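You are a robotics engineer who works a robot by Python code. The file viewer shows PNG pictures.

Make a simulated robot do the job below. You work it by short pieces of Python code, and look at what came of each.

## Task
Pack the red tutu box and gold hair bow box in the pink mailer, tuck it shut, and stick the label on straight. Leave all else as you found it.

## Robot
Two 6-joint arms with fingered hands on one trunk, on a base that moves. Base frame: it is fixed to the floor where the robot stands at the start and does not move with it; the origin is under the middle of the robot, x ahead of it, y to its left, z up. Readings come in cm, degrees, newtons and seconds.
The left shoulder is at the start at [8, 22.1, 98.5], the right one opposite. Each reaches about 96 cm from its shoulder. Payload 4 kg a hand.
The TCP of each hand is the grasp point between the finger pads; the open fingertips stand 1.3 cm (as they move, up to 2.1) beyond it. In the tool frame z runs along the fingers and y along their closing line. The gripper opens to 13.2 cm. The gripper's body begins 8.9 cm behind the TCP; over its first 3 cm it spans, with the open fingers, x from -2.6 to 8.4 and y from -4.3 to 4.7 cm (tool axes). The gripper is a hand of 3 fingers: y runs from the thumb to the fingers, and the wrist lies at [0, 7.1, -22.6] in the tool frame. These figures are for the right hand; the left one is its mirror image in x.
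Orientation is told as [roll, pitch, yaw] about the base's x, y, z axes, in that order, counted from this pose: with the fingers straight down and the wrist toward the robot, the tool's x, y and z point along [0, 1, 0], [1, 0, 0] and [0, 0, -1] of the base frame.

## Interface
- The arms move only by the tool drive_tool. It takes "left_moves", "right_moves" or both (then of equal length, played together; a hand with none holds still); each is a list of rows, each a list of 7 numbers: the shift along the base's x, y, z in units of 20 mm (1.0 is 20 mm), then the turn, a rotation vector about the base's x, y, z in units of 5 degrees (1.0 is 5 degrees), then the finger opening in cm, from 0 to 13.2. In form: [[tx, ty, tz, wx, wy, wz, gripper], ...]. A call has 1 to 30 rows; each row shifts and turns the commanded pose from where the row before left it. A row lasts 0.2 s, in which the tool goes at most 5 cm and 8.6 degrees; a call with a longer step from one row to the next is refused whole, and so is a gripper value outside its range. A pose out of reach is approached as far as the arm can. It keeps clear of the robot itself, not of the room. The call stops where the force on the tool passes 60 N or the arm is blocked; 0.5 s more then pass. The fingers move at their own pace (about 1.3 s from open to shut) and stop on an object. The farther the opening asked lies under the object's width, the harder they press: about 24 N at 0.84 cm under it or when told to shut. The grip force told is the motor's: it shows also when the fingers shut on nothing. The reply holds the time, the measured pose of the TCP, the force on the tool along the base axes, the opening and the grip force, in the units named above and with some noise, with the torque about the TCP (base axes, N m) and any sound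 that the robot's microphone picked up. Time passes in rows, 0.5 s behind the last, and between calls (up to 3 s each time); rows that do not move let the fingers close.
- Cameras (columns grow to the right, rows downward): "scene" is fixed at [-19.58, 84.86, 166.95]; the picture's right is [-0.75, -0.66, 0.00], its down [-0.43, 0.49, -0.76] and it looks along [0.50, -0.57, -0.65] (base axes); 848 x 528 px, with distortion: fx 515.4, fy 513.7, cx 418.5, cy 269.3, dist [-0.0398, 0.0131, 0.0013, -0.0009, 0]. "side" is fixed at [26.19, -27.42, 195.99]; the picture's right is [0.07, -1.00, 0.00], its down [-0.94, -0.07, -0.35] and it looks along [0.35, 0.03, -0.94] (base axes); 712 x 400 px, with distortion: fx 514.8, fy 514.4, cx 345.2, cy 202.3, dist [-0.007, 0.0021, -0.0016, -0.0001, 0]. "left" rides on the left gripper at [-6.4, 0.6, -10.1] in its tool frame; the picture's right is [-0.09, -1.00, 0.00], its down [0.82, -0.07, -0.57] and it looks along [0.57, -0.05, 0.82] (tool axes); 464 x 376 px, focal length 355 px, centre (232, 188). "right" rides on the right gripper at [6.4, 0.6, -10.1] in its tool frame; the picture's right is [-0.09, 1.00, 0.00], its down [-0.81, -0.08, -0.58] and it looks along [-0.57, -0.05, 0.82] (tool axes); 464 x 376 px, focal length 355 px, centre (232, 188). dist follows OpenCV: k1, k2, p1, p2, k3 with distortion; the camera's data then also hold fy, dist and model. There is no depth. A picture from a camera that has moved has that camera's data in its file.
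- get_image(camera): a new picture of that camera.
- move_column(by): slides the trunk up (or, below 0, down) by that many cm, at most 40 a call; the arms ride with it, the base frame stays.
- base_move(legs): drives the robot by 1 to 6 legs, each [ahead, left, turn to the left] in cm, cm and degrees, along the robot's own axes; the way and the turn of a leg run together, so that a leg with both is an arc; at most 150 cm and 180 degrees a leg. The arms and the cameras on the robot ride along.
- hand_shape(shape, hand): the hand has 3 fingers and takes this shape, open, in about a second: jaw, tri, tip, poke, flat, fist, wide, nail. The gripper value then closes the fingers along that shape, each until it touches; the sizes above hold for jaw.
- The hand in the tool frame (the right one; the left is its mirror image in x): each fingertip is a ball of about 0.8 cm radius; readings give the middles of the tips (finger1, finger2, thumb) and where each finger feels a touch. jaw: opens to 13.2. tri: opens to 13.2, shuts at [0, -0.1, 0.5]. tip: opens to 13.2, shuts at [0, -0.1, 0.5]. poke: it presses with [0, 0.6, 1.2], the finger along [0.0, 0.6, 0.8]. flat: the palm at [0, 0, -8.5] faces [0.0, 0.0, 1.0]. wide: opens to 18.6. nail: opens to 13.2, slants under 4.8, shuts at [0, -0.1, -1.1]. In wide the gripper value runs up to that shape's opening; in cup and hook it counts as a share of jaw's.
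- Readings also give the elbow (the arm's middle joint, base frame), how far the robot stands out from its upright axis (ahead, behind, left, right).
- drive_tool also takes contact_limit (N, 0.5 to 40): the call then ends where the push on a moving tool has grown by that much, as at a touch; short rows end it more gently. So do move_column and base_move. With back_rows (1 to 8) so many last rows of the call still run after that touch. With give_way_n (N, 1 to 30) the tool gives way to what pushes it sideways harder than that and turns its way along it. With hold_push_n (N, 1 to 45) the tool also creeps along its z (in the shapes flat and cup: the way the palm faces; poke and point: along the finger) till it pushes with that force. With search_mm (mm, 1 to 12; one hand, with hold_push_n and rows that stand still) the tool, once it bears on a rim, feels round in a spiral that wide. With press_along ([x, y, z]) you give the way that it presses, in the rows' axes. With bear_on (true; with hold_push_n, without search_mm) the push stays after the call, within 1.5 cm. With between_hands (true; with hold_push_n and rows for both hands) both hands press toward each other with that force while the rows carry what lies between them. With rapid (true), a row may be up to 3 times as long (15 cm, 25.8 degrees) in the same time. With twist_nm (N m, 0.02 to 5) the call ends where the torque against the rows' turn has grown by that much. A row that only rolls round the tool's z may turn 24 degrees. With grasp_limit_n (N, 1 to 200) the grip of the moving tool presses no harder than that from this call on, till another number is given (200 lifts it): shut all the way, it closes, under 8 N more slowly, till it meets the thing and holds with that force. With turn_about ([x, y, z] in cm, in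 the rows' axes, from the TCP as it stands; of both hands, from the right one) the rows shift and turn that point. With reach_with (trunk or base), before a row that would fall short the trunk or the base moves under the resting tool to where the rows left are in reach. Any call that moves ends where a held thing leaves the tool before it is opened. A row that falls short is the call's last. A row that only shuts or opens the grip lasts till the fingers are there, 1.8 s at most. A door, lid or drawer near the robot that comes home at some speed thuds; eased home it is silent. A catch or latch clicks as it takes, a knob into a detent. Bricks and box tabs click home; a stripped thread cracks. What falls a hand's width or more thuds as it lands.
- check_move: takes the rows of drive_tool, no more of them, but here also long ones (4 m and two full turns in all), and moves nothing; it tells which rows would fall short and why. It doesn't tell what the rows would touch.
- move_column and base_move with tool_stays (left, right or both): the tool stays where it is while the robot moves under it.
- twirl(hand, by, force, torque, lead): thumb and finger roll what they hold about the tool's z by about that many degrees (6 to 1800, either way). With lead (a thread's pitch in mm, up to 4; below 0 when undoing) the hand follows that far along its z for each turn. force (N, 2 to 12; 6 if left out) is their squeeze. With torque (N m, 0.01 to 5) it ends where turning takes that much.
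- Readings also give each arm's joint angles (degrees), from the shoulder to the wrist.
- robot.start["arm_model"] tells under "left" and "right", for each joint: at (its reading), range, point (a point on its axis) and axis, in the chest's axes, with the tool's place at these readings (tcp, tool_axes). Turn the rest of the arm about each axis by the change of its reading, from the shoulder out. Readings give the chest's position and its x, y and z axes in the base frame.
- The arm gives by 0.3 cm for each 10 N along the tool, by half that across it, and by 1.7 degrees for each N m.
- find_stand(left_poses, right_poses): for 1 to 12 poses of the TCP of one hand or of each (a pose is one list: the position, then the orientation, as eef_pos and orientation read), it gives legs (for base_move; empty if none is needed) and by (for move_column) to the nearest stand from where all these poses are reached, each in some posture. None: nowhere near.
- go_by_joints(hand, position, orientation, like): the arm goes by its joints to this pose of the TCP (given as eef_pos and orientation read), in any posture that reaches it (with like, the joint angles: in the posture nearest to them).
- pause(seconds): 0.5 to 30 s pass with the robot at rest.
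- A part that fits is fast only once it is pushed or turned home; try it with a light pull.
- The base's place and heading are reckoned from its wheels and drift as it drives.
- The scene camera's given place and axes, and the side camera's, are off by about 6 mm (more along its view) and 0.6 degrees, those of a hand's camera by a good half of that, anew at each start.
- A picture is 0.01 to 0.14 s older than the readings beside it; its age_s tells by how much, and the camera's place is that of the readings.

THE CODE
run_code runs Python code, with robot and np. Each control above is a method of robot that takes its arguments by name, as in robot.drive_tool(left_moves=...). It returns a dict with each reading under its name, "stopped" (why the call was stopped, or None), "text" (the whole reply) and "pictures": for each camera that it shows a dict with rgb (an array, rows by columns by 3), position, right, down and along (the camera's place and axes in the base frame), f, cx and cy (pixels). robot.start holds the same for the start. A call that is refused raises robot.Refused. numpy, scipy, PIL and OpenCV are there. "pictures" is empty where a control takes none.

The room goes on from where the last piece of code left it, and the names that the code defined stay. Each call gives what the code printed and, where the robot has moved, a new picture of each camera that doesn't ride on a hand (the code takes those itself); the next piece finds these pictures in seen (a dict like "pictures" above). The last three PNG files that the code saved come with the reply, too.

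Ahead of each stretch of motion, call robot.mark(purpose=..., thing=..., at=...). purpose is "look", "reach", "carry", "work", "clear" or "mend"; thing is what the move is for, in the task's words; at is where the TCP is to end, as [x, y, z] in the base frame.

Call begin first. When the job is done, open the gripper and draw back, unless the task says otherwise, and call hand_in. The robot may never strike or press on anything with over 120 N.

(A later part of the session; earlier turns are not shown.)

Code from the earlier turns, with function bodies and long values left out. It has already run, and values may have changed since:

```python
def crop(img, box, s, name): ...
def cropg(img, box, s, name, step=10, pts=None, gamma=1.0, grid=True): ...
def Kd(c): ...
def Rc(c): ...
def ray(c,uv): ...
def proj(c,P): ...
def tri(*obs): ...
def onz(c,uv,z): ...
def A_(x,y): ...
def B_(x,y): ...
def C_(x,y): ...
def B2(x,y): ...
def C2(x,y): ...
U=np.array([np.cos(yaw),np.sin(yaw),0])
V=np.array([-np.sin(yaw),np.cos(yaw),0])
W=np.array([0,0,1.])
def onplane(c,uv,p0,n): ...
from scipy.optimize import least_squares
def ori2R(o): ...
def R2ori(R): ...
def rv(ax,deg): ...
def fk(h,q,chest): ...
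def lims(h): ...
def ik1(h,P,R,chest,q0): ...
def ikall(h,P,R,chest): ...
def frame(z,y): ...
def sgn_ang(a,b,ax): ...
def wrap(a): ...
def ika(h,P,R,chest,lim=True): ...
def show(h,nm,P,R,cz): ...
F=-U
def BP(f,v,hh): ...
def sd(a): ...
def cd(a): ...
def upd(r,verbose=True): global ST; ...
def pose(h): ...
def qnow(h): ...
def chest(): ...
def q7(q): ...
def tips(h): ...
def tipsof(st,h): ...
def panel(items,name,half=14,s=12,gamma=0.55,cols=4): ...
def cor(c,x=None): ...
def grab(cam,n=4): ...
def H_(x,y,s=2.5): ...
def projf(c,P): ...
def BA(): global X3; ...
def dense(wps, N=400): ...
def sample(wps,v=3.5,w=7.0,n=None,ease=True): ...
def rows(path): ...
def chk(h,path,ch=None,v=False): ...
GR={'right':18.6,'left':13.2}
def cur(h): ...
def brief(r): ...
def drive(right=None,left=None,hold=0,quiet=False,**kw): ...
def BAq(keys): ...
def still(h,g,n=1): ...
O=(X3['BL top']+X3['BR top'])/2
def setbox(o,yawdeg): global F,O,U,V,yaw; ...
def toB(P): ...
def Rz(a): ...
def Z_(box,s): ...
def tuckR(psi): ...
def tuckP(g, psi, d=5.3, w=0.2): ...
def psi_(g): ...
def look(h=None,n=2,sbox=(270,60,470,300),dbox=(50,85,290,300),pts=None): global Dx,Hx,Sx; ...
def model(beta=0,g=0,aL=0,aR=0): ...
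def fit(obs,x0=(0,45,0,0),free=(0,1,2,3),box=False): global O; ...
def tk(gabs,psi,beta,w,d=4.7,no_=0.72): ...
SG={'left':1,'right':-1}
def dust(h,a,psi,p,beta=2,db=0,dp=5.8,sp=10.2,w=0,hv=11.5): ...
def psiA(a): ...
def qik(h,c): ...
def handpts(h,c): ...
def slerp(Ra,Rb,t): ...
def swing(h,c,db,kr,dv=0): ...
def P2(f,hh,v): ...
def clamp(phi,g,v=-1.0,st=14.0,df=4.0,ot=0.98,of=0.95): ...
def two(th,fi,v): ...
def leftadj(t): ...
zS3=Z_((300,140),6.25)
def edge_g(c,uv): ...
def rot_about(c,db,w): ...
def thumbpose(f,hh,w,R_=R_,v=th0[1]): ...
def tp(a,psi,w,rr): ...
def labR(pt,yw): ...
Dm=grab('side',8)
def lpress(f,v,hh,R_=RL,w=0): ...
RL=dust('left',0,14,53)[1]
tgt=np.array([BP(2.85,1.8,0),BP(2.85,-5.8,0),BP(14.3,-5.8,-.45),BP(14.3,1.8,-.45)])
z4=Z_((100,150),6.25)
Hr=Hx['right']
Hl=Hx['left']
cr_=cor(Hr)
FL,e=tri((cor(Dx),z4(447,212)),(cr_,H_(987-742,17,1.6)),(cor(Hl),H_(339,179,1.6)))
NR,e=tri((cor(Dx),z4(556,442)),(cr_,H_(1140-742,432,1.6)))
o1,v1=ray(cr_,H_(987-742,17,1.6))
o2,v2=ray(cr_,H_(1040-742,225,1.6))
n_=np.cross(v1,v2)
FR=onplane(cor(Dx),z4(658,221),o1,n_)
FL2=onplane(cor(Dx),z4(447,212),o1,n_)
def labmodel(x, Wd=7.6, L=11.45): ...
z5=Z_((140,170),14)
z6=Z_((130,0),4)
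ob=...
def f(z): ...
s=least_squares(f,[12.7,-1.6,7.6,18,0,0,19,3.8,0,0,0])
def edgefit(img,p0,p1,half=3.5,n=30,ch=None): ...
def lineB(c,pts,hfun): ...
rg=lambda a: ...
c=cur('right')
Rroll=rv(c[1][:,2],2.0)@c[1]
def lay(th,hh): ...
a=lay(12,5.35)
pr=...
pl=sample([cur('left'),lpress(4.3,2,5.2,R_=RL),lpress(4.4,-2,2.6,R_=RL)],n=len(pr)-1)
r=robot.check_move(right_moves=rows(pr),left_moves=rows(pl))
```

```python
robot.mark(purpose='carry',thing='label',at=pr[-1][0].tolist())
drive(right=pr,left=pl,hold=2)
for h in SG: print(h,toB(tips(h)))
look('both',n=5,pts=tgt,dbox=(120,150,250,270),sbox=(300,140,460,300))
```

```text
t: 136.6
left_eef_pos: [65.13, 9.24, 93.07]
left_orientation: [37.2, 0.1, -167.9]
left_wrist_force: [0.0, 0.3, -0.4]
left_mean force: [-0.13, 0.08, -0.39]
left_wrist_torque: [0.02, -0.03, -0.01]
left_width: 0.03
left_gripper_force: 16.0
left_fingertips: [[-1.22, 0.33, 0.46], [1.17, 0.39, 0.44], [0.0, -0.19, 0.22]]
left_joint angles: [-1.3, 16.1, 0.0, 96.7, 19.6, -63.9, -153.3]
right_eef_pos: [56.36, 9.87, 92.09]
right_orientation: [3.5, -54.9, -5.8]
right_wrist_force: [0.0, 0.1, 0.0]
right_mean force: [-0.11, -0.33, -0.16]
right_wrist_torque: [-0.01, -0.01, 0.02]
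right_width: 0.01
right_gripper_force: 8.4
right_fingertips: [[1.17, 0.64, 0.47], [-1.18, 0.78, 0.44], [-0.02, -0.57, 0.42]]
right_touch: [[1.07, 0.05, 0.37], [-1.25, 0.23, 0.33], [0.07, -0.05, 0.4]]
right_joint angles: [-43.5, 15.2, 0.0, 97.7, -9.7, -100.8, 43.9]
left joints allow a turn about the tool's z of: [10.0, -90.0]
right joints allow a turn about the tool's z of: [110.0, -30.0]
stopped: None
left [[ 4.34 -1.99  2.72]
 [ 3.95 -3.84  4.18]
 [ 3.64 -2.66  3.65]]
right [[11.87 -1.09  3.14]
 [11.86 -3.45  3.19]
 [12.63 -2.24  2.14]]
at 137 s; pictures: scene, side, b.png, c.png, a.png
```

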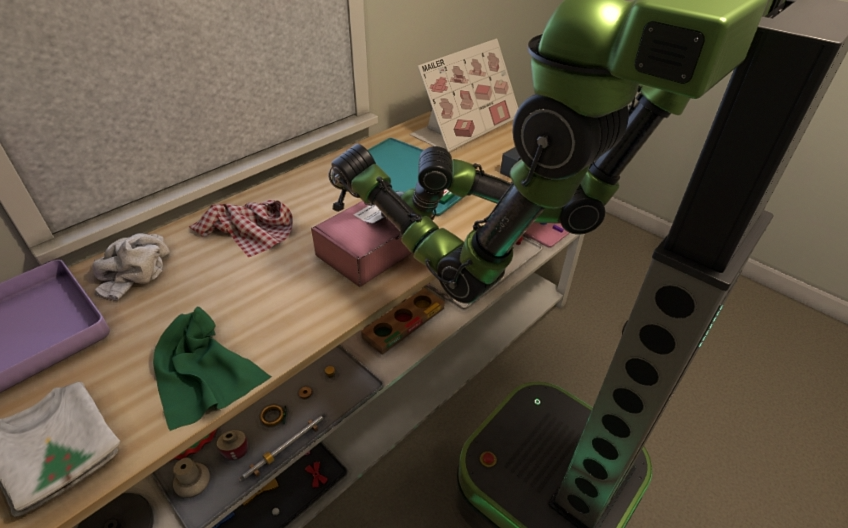

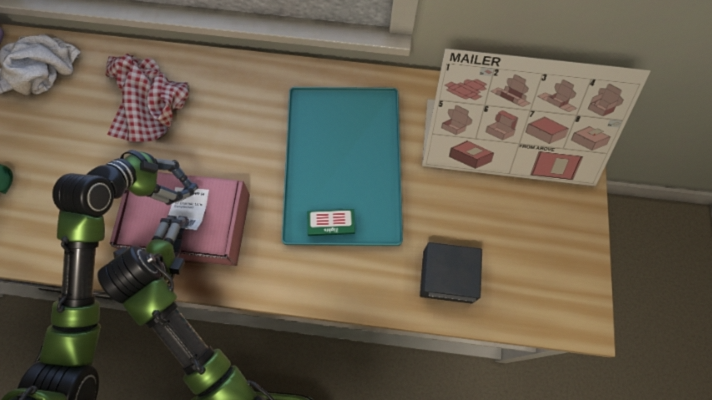

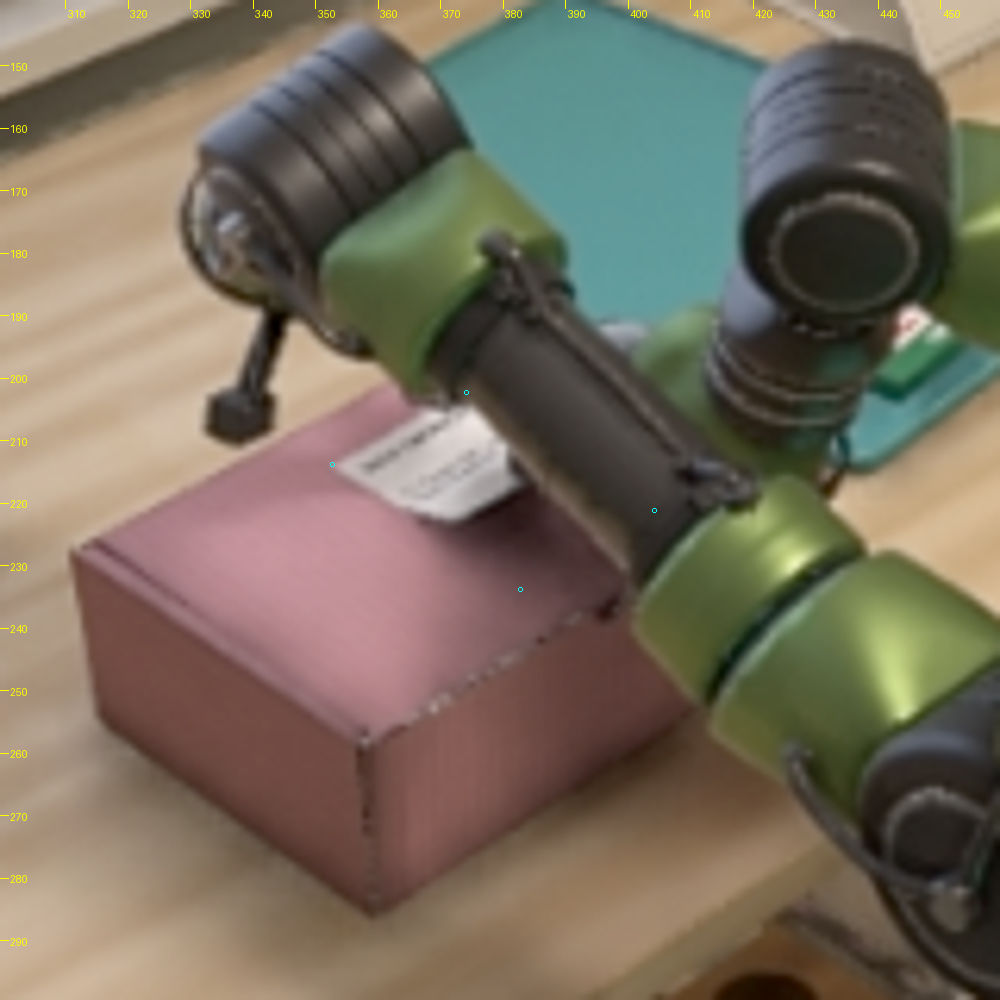

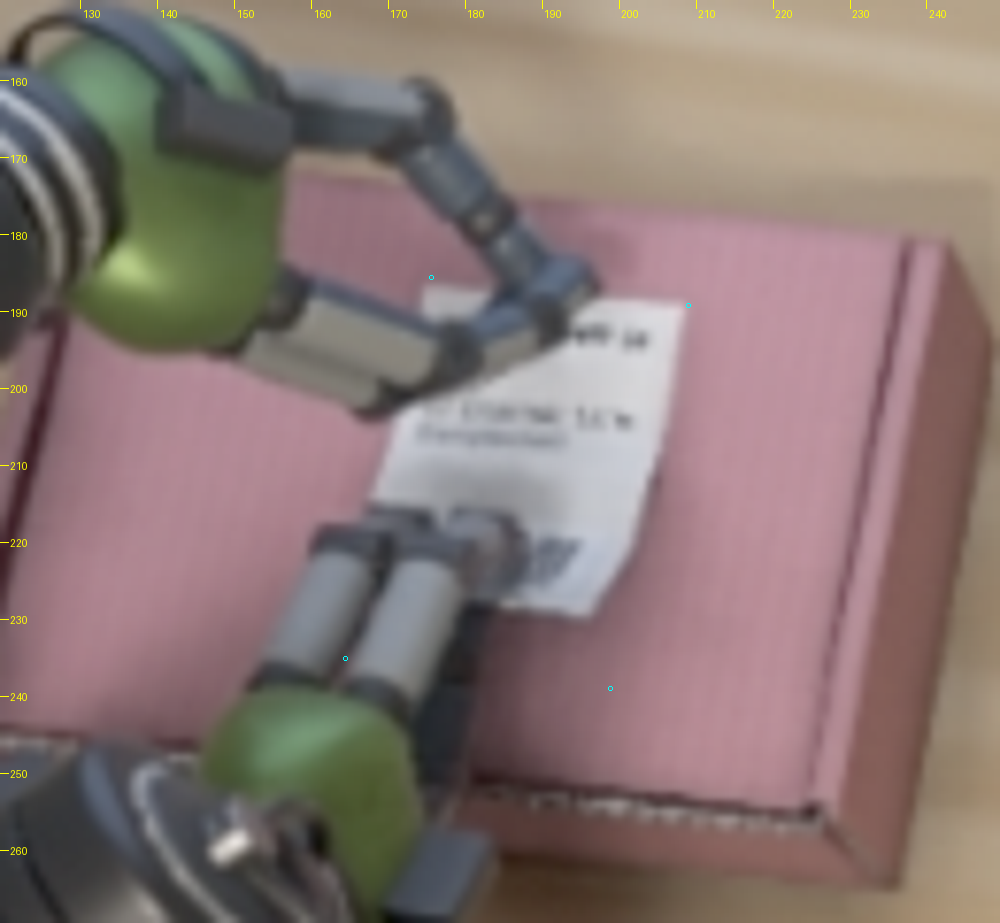

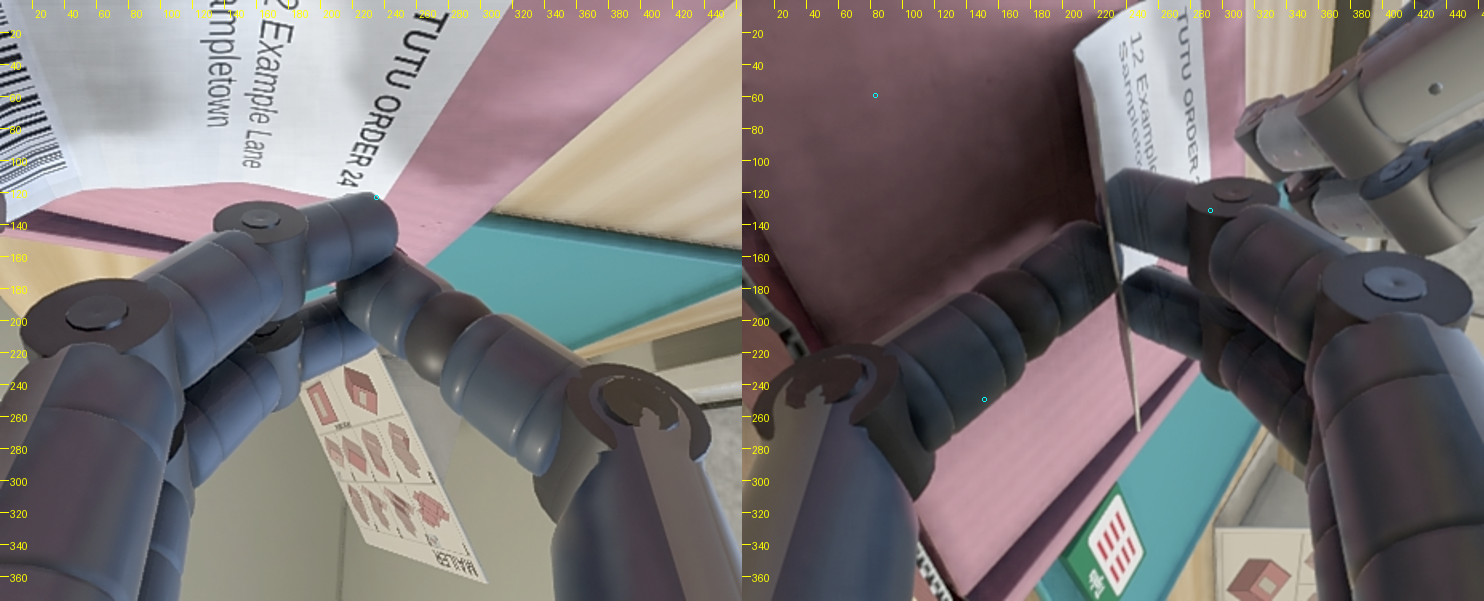

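```python
Hl=Hx['left'];Hr=Hx['right']
gr_=lambda a:a[...,1]
def rep():
    print('L cam label far',lineB(Hl,edgefit(Hl['rgb'],H_(498,8,1.6),H_(392,188,1.6),half=7,ch=gr_),lambda f:0.0))
    print('L cam lid back',lineB(Hl,edgefit(Hl['rgb'],H_(695,12,1.6),H_(510,192,1.6),half=7,ch=rg),lambda f:0.1))
rep()
z7=Z_((120,150),1000/130)
print('side label far',lineB(Dx,edgefit(Dx['rgb'],z7(435,288),z7(500,292),ch=gr_).tolist()+edgefit(Dx['rgb'],z7(615,299),z7(680,303),ch=gr_).tolist(),lambda f:0.0))
print('side label right',lineB(Dx,edgefit(Dx['rgb'],z7(686,315),z7(665,430),ch=gr_),lambda f:-0.04*(f-3)))
print([toB(onz(cor(Dx),z7(*xy),O[2])) for xy in [(423,287),(689,304)]])
print('scene FL',toB(onz(cor(Sx),zS3(336,470),O[2])))
print('NR',toB(tri((cor(Dx),z7(593,617)),(cor(Hr),H_(1140-742,432,1.6)))[0]))
print('R cam far',lineB(Hr,edgefit(Hr['rgb'],H_(1199-742,8,1.6),H_(1210-742,170,1.6),half=6,ch=gr_),lambda f:0.0))
print('R cam back',lineB(Hr,edgefit(Hr['rgb'],H_(1245-742,5,1.6),H_(1245-742,100,1.6),half=6,ch=rg),lambda f:0.1))
cropg(Hl['rgb'],(0,0,464,170),3,'a.png',gamma=0.9,step=20)
```

```text
L cam label far (array([ 2.77, -1.36,  0.  ]), 2.4)
L cam lid back (array([-0.29, -0.18,  0.1 ]), 3.44)
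side label far (array([ 3.12, -1.98,  0.  ]), 4.81)
side label right (array([ 4.9 , -5.75, -0.08]), 2.54)
[array([3.16, 1.98, 0.  ]), array([ 2.81, -5.8 ,  0.  ])]
scene FL [3.24 1.93 0.  ]
NR [13.22 -6.1   3.44]
R cam far (array([ 2.91, -1.41,  0.  ]), 3.55)
R cam back (array([ 0.07, -0.89,  0.1 ]), 1.14)
at 137 s; pictures: a.png
```

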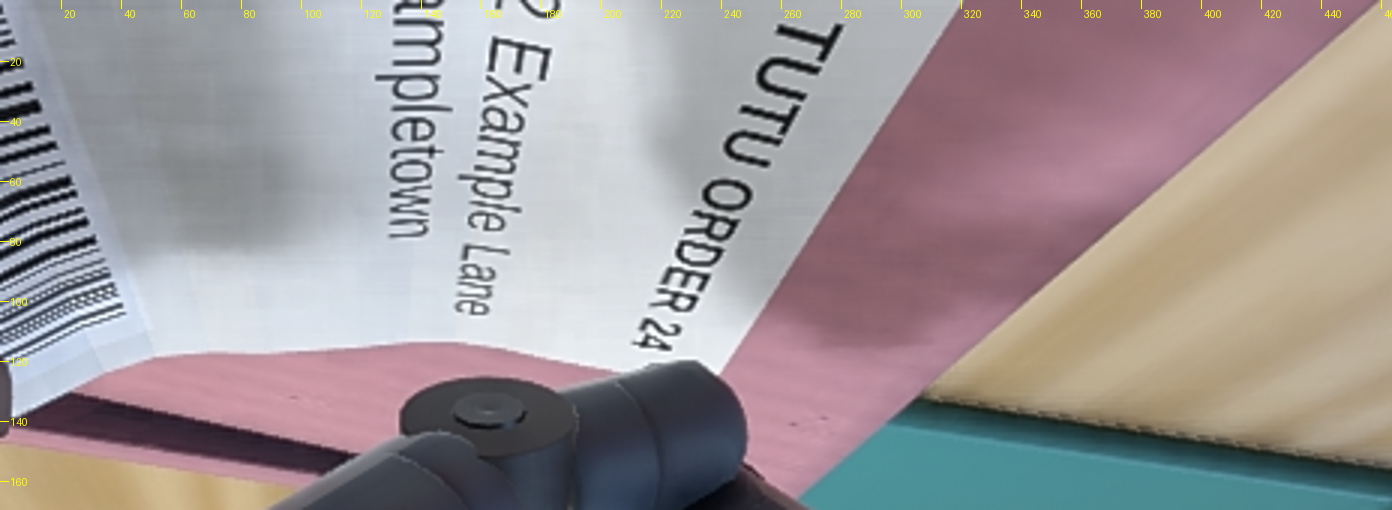

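```python
c=cur('right');pv=BP(3,-1.95,0)
def yawabout(c,a): return (pv+Rz(a)@(c[0]-pv),Rz(a)@c[1],0)
drive(right=[c]+[yawabout(c,a) for a in (-0.7,-1.5,-2.2)],hold=2)
look('both',n=6,pts=tgt,dbox=(120,150,250,270),sbox=(300,140,460,300))
Hl=Hx['left'];Hr=Hx['right']
print('side label right',lineB(Dx,edgefit(Dx['rgb'],z7(686,317),z7(663,430),ch=gr_),lambda f:-0.04*(f-3)))
print('R cam far',lineB(Hr,edgefit(Hr['rgb'],H_(1199-742,8,1.6),H_(1210-742,160,1.6),half=14,ch=gr_),lambda f:0.0))
rep()
```

```text
t: 137.7
right_eef_pos: [56.49, 10.34, 92.19]
right_orientation: [3.4, -54.7, -7.6]
right_wrist_force: [-0.3, -0.4, -0.2]
right_mean force: [0.07, -0.96, -0.06]
right_wrist_torque: [0.0, 0.0, 0.0]
right_width: 0.01
right_gripper_force: 8.2
right_fingertips: [[1.17, 0.64, 0.47], [-1.2, 0.82, 0.5], [-0.02, -0.57, 0.42]]
right_touch: [[1.1, -0.02, 0.37], [-1.2, 0.18, 0.36], [0.1, 0.06, 0.46]]
right_joint angles: [-44.2, 16.3, 0.0, 96.4, -10.1, -101.1, 46.4]
right joints allow a turn about the tool's z of: [120.0, -20.0]
stopped: None
side label right (array([ 4.91, -5.49, -0.08]), 1.49)
R cam far (array([ 3.71, -0.93,  0.  ]), -3.29)
L cam label far (array([ 2.73, -1.41,  0.  ]), 1.71)
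L cam lid back (array([-0.32, -0.23,  0.1 ]), 3.51)
at 138 s; pictures: scene, side, b.png, c.png, a.png
```

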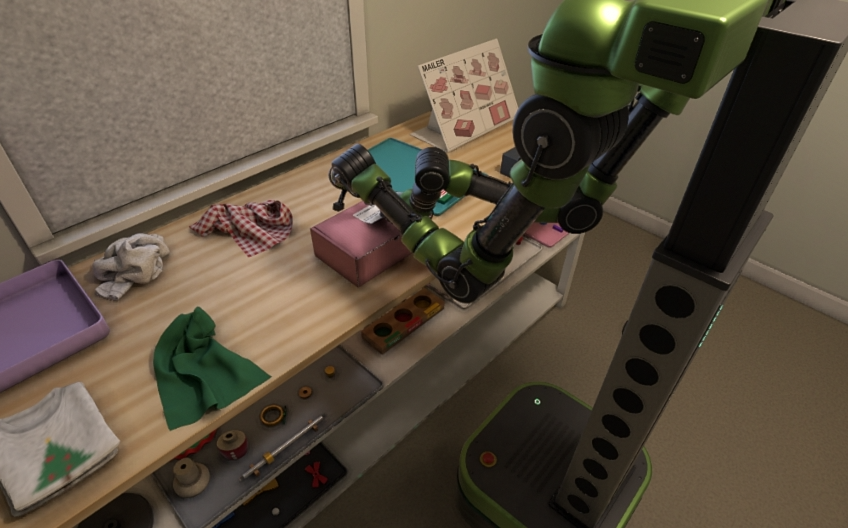

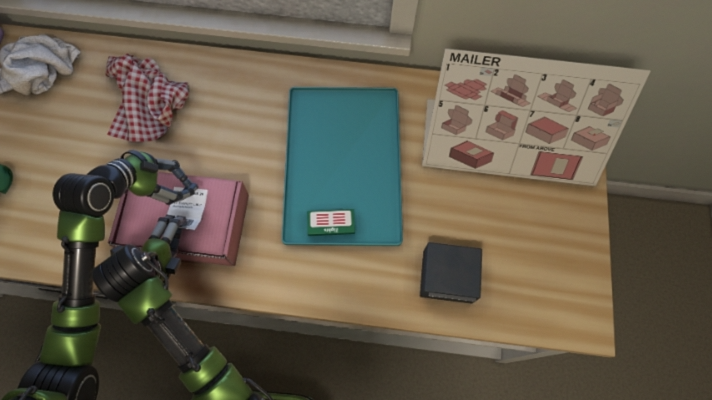

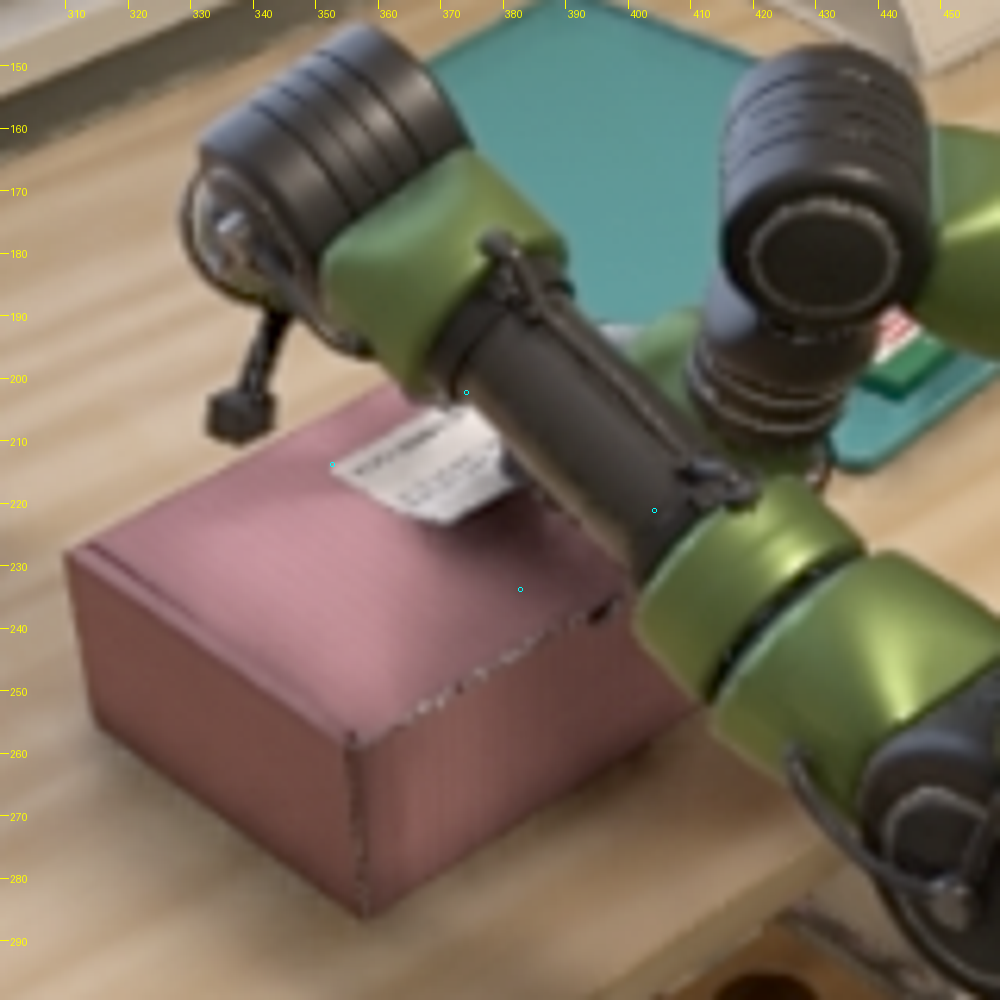

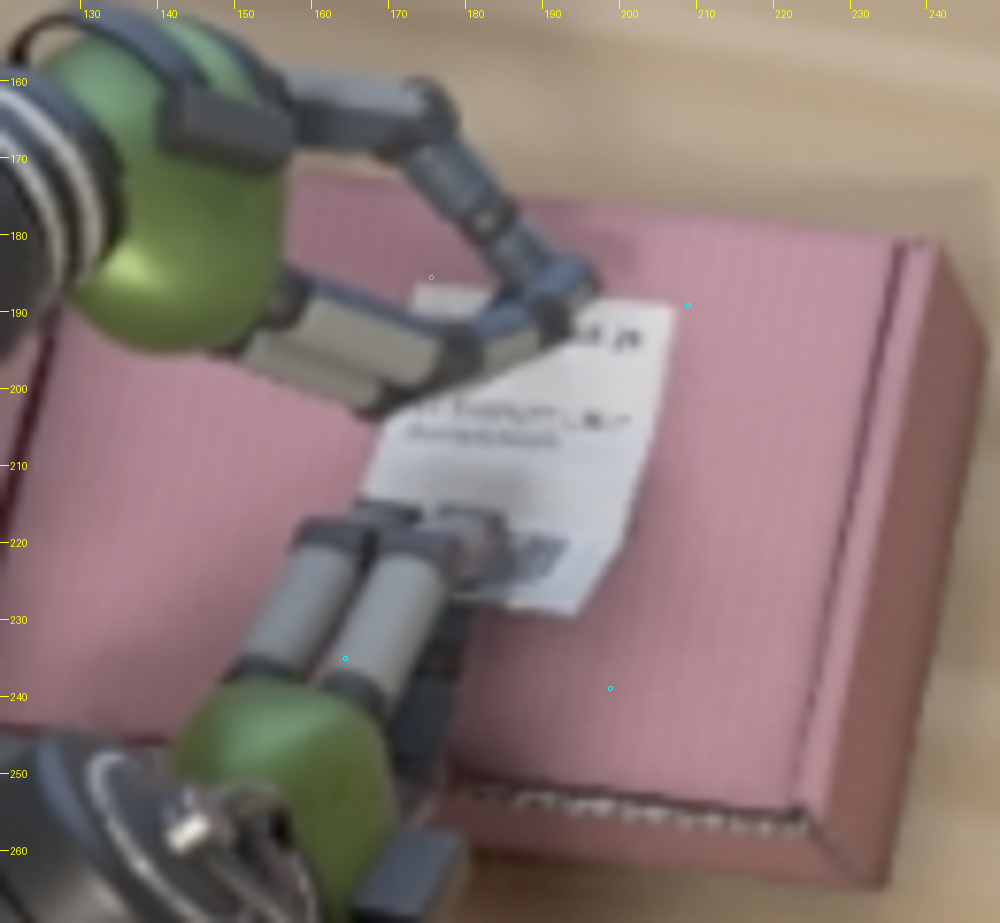

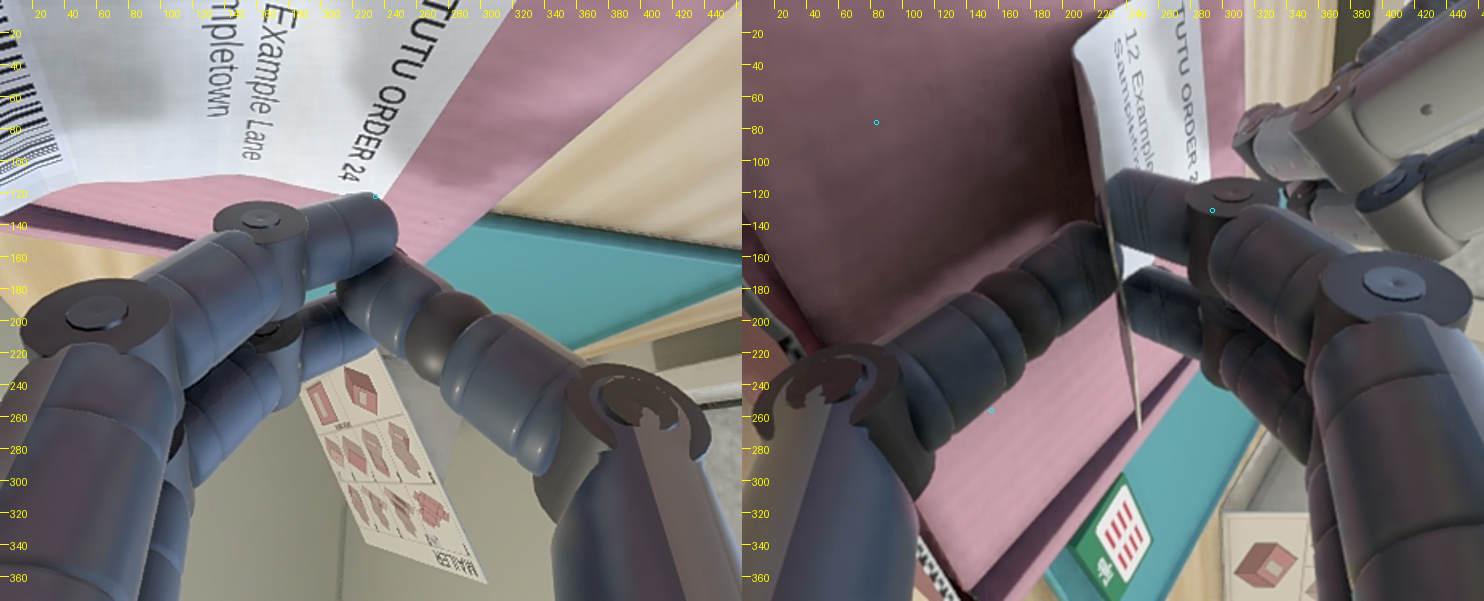

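```python
Dx=grab('side',16);Hl=grab('left',6);Hr=grab('right',6)
from scipy.ndimage import map_coordinates
def halfedge(img,p0,p1,half=3,n=20,ch=gr_):
    p0,p1=np.array(p0,float),np.array(p1,float);d=(p1-p0)/np.linalg.norm(p1-p0);nn=np.array([-d[1],d[0]]);g=ch(img.astype(float));out=[]
    ts=np.arange(-half,half+.01,.05)
    for t in np.linspace(0,1,n):
        q=p0+(p1-p0)*t;pr_=map_coordinates(g,[q[1]+ts*nn[1],q[0]+ts*nn[0]],order=1);m=(pr_[:8].mean()+pr_[-8:].mean())/2
        i=np.argmin(np.abs(pr_-m)+0.5*np.abs(ts));out.append(q+nn*ts[i])
    return np.array(out)
def darkline(img,p0,p1,half=2.5,n=30):
    p0,p1=np.array(p0,float),np.array(p1,float);d=(p1-p0)/np.linalg.norm(p1-p0);nn=np.array([-d[1],d[0]]);g=img.astype(float).sum(2);out=[]
    ts=np.arange(-half,half+.01,.05)
    for t in np.linspace(0,1,n):
        q=p0+(p1-p0)*t;pr_=map_coordinates(g,[q[1]+ts*nn[1],q[0]+ts*nn[0]],order=3);w=np.maximum(pr_.min()+.4*(pr_.max()-pr_.min())-pr_,0);out.append(q+nn*(w@ts)/w.sum())
    return np.array(out)
fa=np.r_[halfedge(Dx['rgb'],z7(428,285),z7(465,287),n=8),halfedge(Dx['rgb'],z7(625,302),z7(662,305),n=8)]
print('label far',lineB(Dx,fa,lambda f:0))
print('label right',lineB(Dx,halfedge(Dx['rgb'],z7(676,322),z7(660,420)),lambda f:-.04*(f-3)))
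print('lid back',lineB(Dx,np.r_[halfedge(Dx['rgb'],z7(300,175),z7(370,182),ch=rg),halfedge(Dx['rgb'],z7(640,210),z7(880,238),ch=rg)],lambda f:0.1))
print('gap right',lineB(Dx,darkline(Dx['rgb'],z7(899,260),z7(803,780)),lambda f:-0.02*f))
print('gap front',lineB(Dx,darkline(Dx['rgb'],z7(480,779),z7(780,810)),lambda f:-0.3))
cropg(Dx['rgb'],(165,170,245,262),11,'c.png',gamma=1.2,step=5,pts=fa)
# right camera: vanishing geometry of far edge and lid back edge
print('R far',lineB(Hr,halfedge(Hr['rgb'],H_(1198-742,10,1.6),H_(1210-742,160,1.6),half=5),lambda f:0))
print('R back',lineB(Hr,halfedge(Hr['rgb'],H_(1244-742,5,1.6),H_(1244-742,100,1.6),half=5,ch=rg),lambda f:0.12))
for dh in (0,0.15,0.3):
    print(dh,'L far',lineB(Hl,halfedge(Hl['rgb'],H_(498,8,1.6),H_(392,188,1.6),half=6),lambda f:dh),'L back',lineB(Hl,halfedge(Hl['rgb'],H_(695,12,1.6),H_(510,192,1.6),half=6,ch=rg),lambda f:dh+.1))
```

```text
label far (array([ 2.98, -1.59,  0.  ]), 1.15)
label right (array([ 4.88, -5.48, -0.08]), 1.25)
lid back (array([ 0.05, -1.05,  0.1 ]), 0.32)
gap right (array([  8.65, -11.5 ,  -0.17]), -0.39)
gap front (array([17.4 , -7.03, -0.3 ]), -1.08)
R far (array([ 2.99, -1.18,  0.  ]), 2.52)
R back (array([ 0.18, -0.9 ,  0.12]), 0.72)
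0 L far (array([ 2.76, -1.42,  0.  ]), 2.71) L back (array([-0.25, -0.21,  0.1 ]), 4.63)
0.15 L far (array([ 2.84, -1.23,  0.15]), 2.71) L back (array([-0.11, -0.05,  0.25]), 4.63)
0.3 L far (array([ 2.92, -1.05,  0.3 ]), 2.71) L back (array([0.03, 0.11, 0.4 ]), 4.63)
at 138 s; pictures: c.png
```

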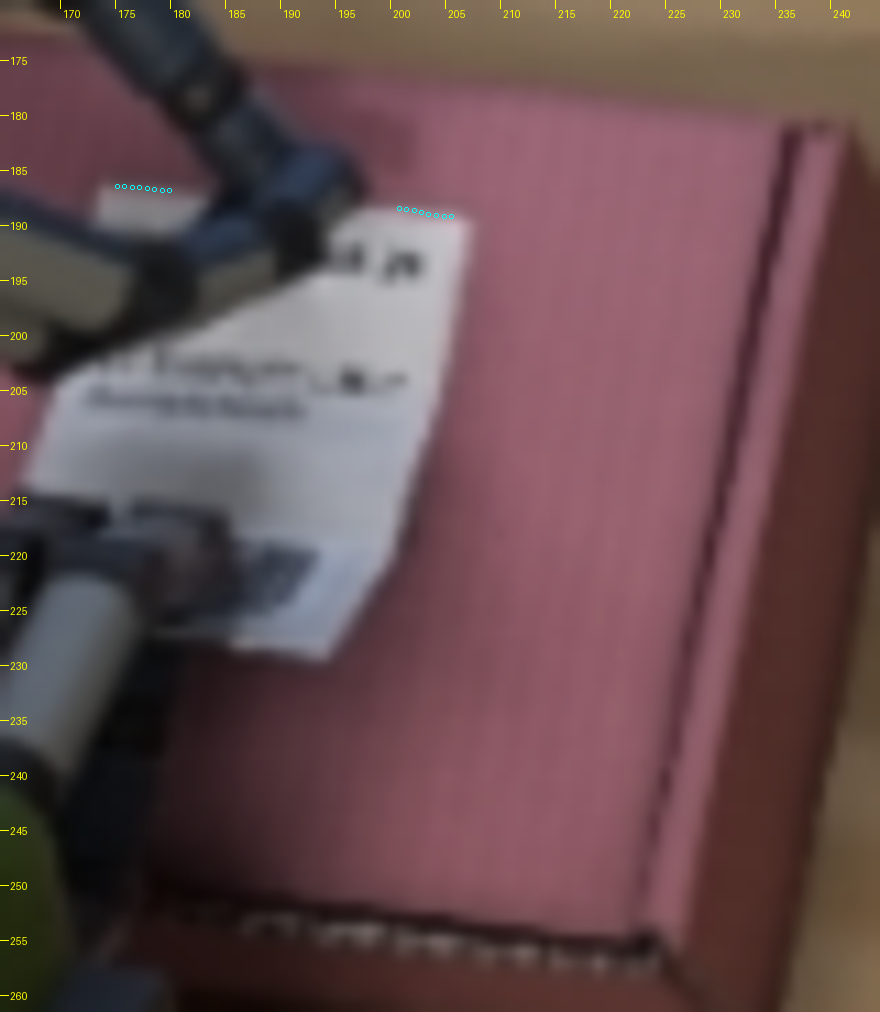

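```python
robot.mark(purpose='work',thing='label',at=lpress(4.6,-1.7,0.7,R_=RL)[0].tolist())
p=sample([cur('left'),lpress(4.6,-1.7,1.2,R_=RL),lpress(4.6,-1.7,0.0,R_=RL)],v=0.4,ease=False)
drive(left=p,contact_limit=6)
print(toB(tips('left')))
look('both',n=3,pts=tgt,dbox=(120,150,250,270),sbox=(300,140,460,300))
```

```text
t: 139.7
left_eef_pos: [64.93, 9.56, 91.16]
left_orientation: [36.7, -0.2, -168.0]
left_wrist_force: [-0.9, -0.3, 1.2]
left_wrist_torque: [0.02, 0.01, -0.05]
left_width: 0.03
left_gripper_force: 16.4
left_fingertips: [[-1.22, 0.33, 0.46], [1.17, 0.39, 0.44], [0.0, -0.19, 0.22]]
left_joint angles: [-1.1, 15.2, 0.0, 95.0, 19.9, -61.8, -154.6]
left joints allow a turn about the tool's z of: [10.0, -40.0]
stopped in row 7 (left hand): the force on the tool changed by as much as was asked; the commanded pose now lies on the row's line, as far along as the tool got
stopped: stopped in row 7 (left hand): the force on the tool changed by as much as was asked; the commanded pose now lies on the row's line, as far along as the tool got
[[ 4.56 -1.66  0.82]
 [ 4.16 -3.53  2.26]
 [ 3.85 -2.35  1.74]]
at 140 s; pictures: scene, side, b.png, c.png, a.png
```

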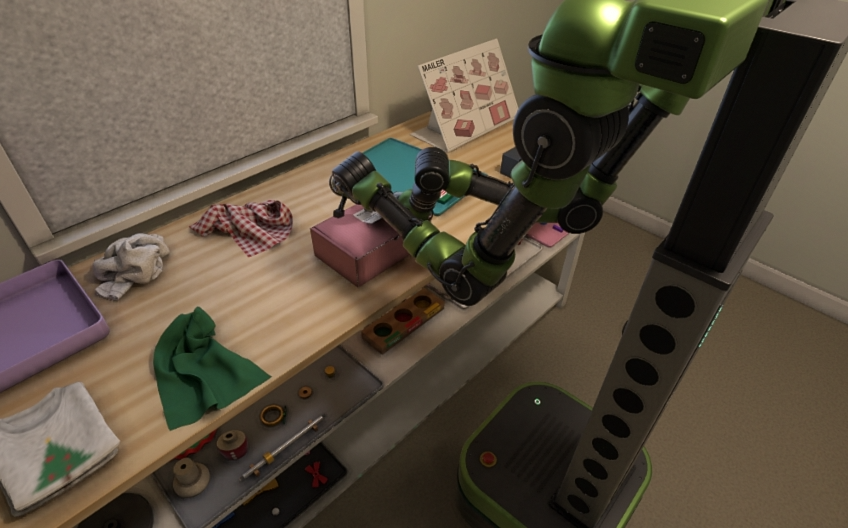

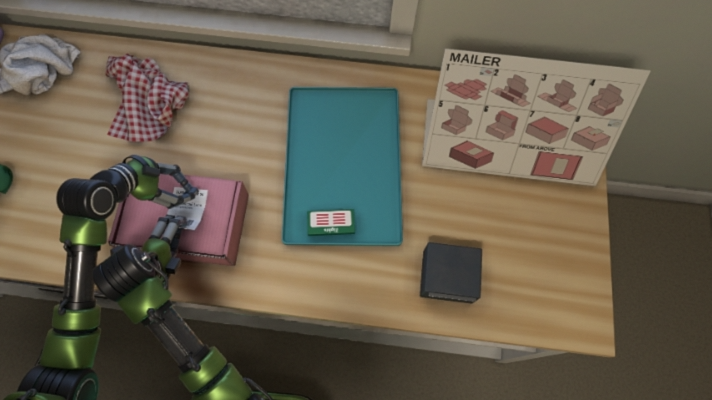

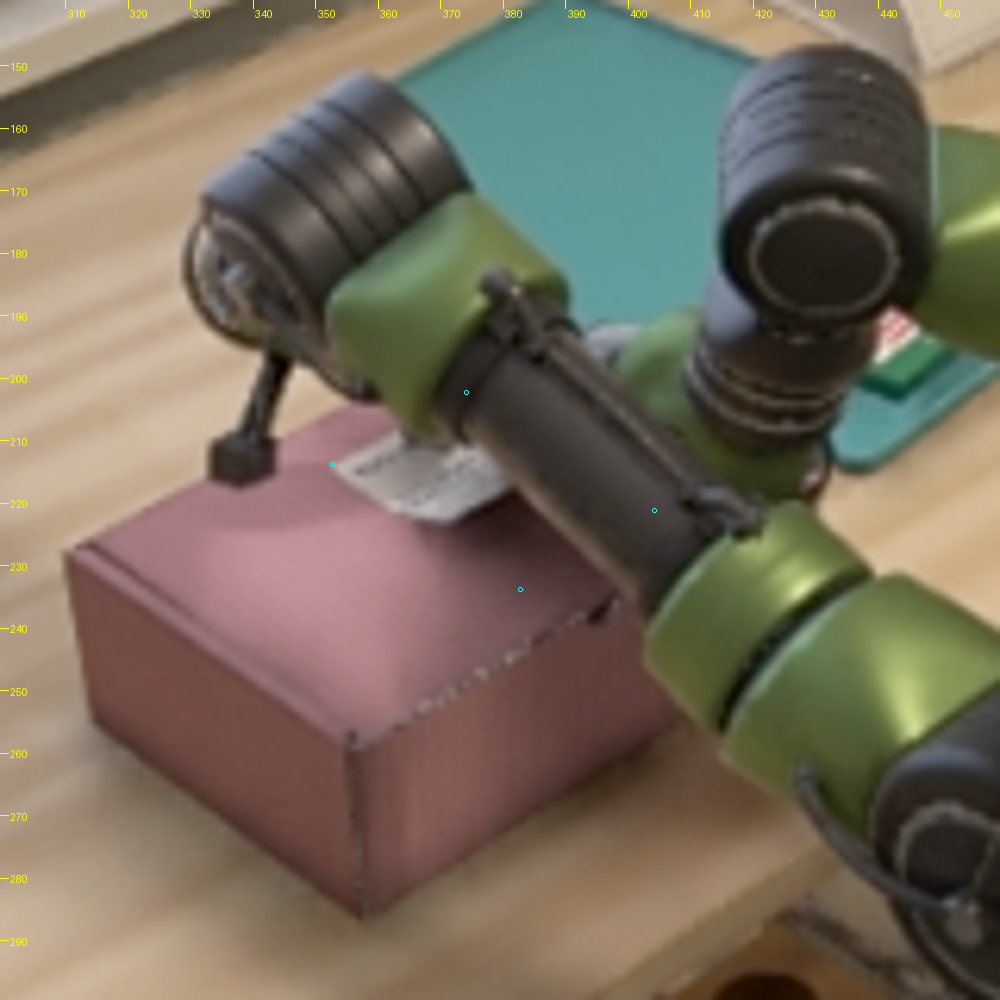

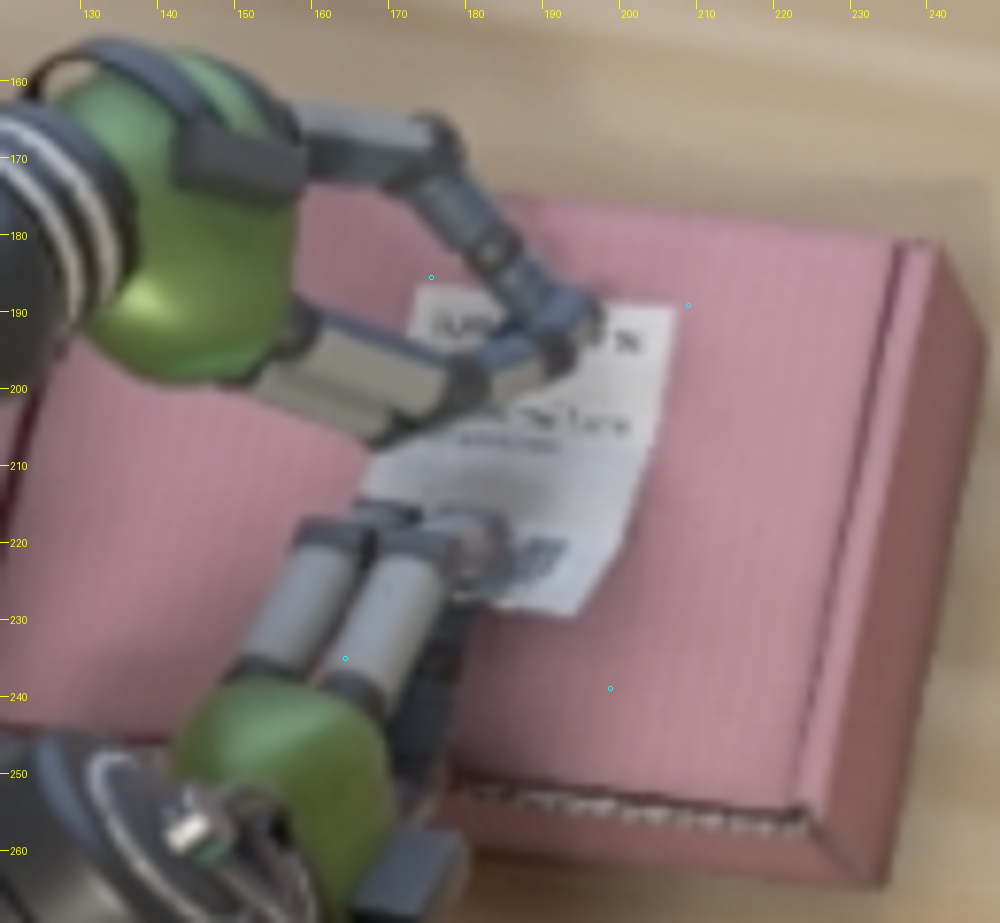

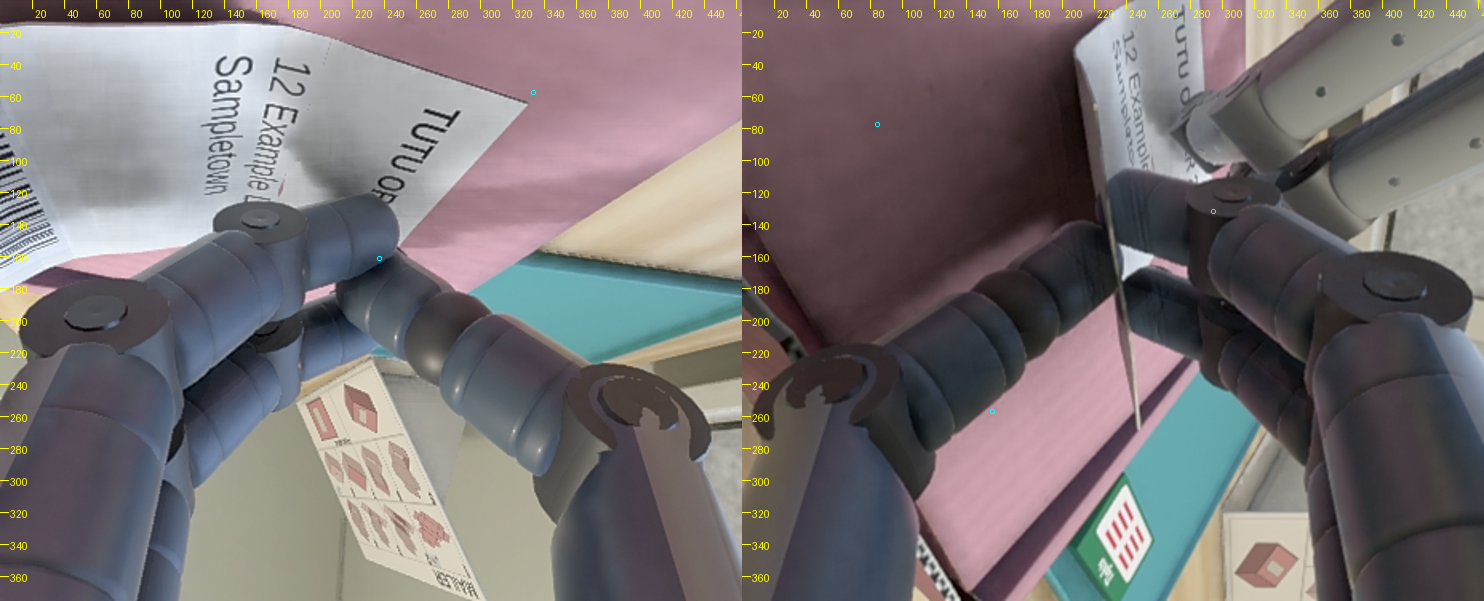

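```python
c=cur('right');R_=c[1];y_=R_[:,1]
robot.mark(purpose='clear',thing='label',at=(c[0]+7*F+2*W).tolist())
P1=c[0]+y_*0.8
p=[c,(c[0]+y_*0.3,R_,1.0),(c[0]+y_*0.65,R_,1.8),(P1,R_,1.8)]+sample([(P1,R_,1.8),(P1+3.5*F+0.1*W,R_,1.8),(P1+7*F+1.2*W,R_,1.8)],v=0.9)[1:]
chk('right',p)
drive(right=p,hold=2)
print(toB(tips('right')))
look('both',n=4,pts=tgt,dbox=(120,150,250,270),sbox=(300,140,460,300))
```

```text
right rows 13 qmin [ -50.   11.   96.  -11. -107.   46.] qmax [ -44.   17.  107.  -10. -101.   51.] margin [ 57.  77.  40. 153.   8. 121.] maxstep 1.3
t: 142.0
right_eef_pos: [52.65, 10.41, 93.06]
right_orientation: [3.3, -54.8, -7.7]
right_wrist_force: [0.3, 0.3, 0.3]
right_wrist_torque: [0.01, 0.03, 0.02]
right_width: 1.82
right_gripper_force: 0.0
right_fingertips: [[1.23, 1.66, 0.64], [-1.23, 1.55, 0.47], [0.01, -1.82, 0.4]]
right_touch: [-, -, [0.01, -0.92, 0.21]]
right_joint angles: [-47.6, 13.0, 0.0, 102.4, -10.9, -104.4, 49.1]
right hand out of reach, approached as far as the arm can: row 10 (row 10: the arm would meet the other arm; short by 0.9 cm and 0.0 degrees)
right joints allow a turn about the tool's z of: [0.0, -30.0]
stopped: None
[[14.83 -0.71  4.84]
 [15.16 -3.15  4.77]
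 [17.08 -1.72  2.1 ]]
at 142 s; pictures: scene, side, b.png, c.png, a.png
```

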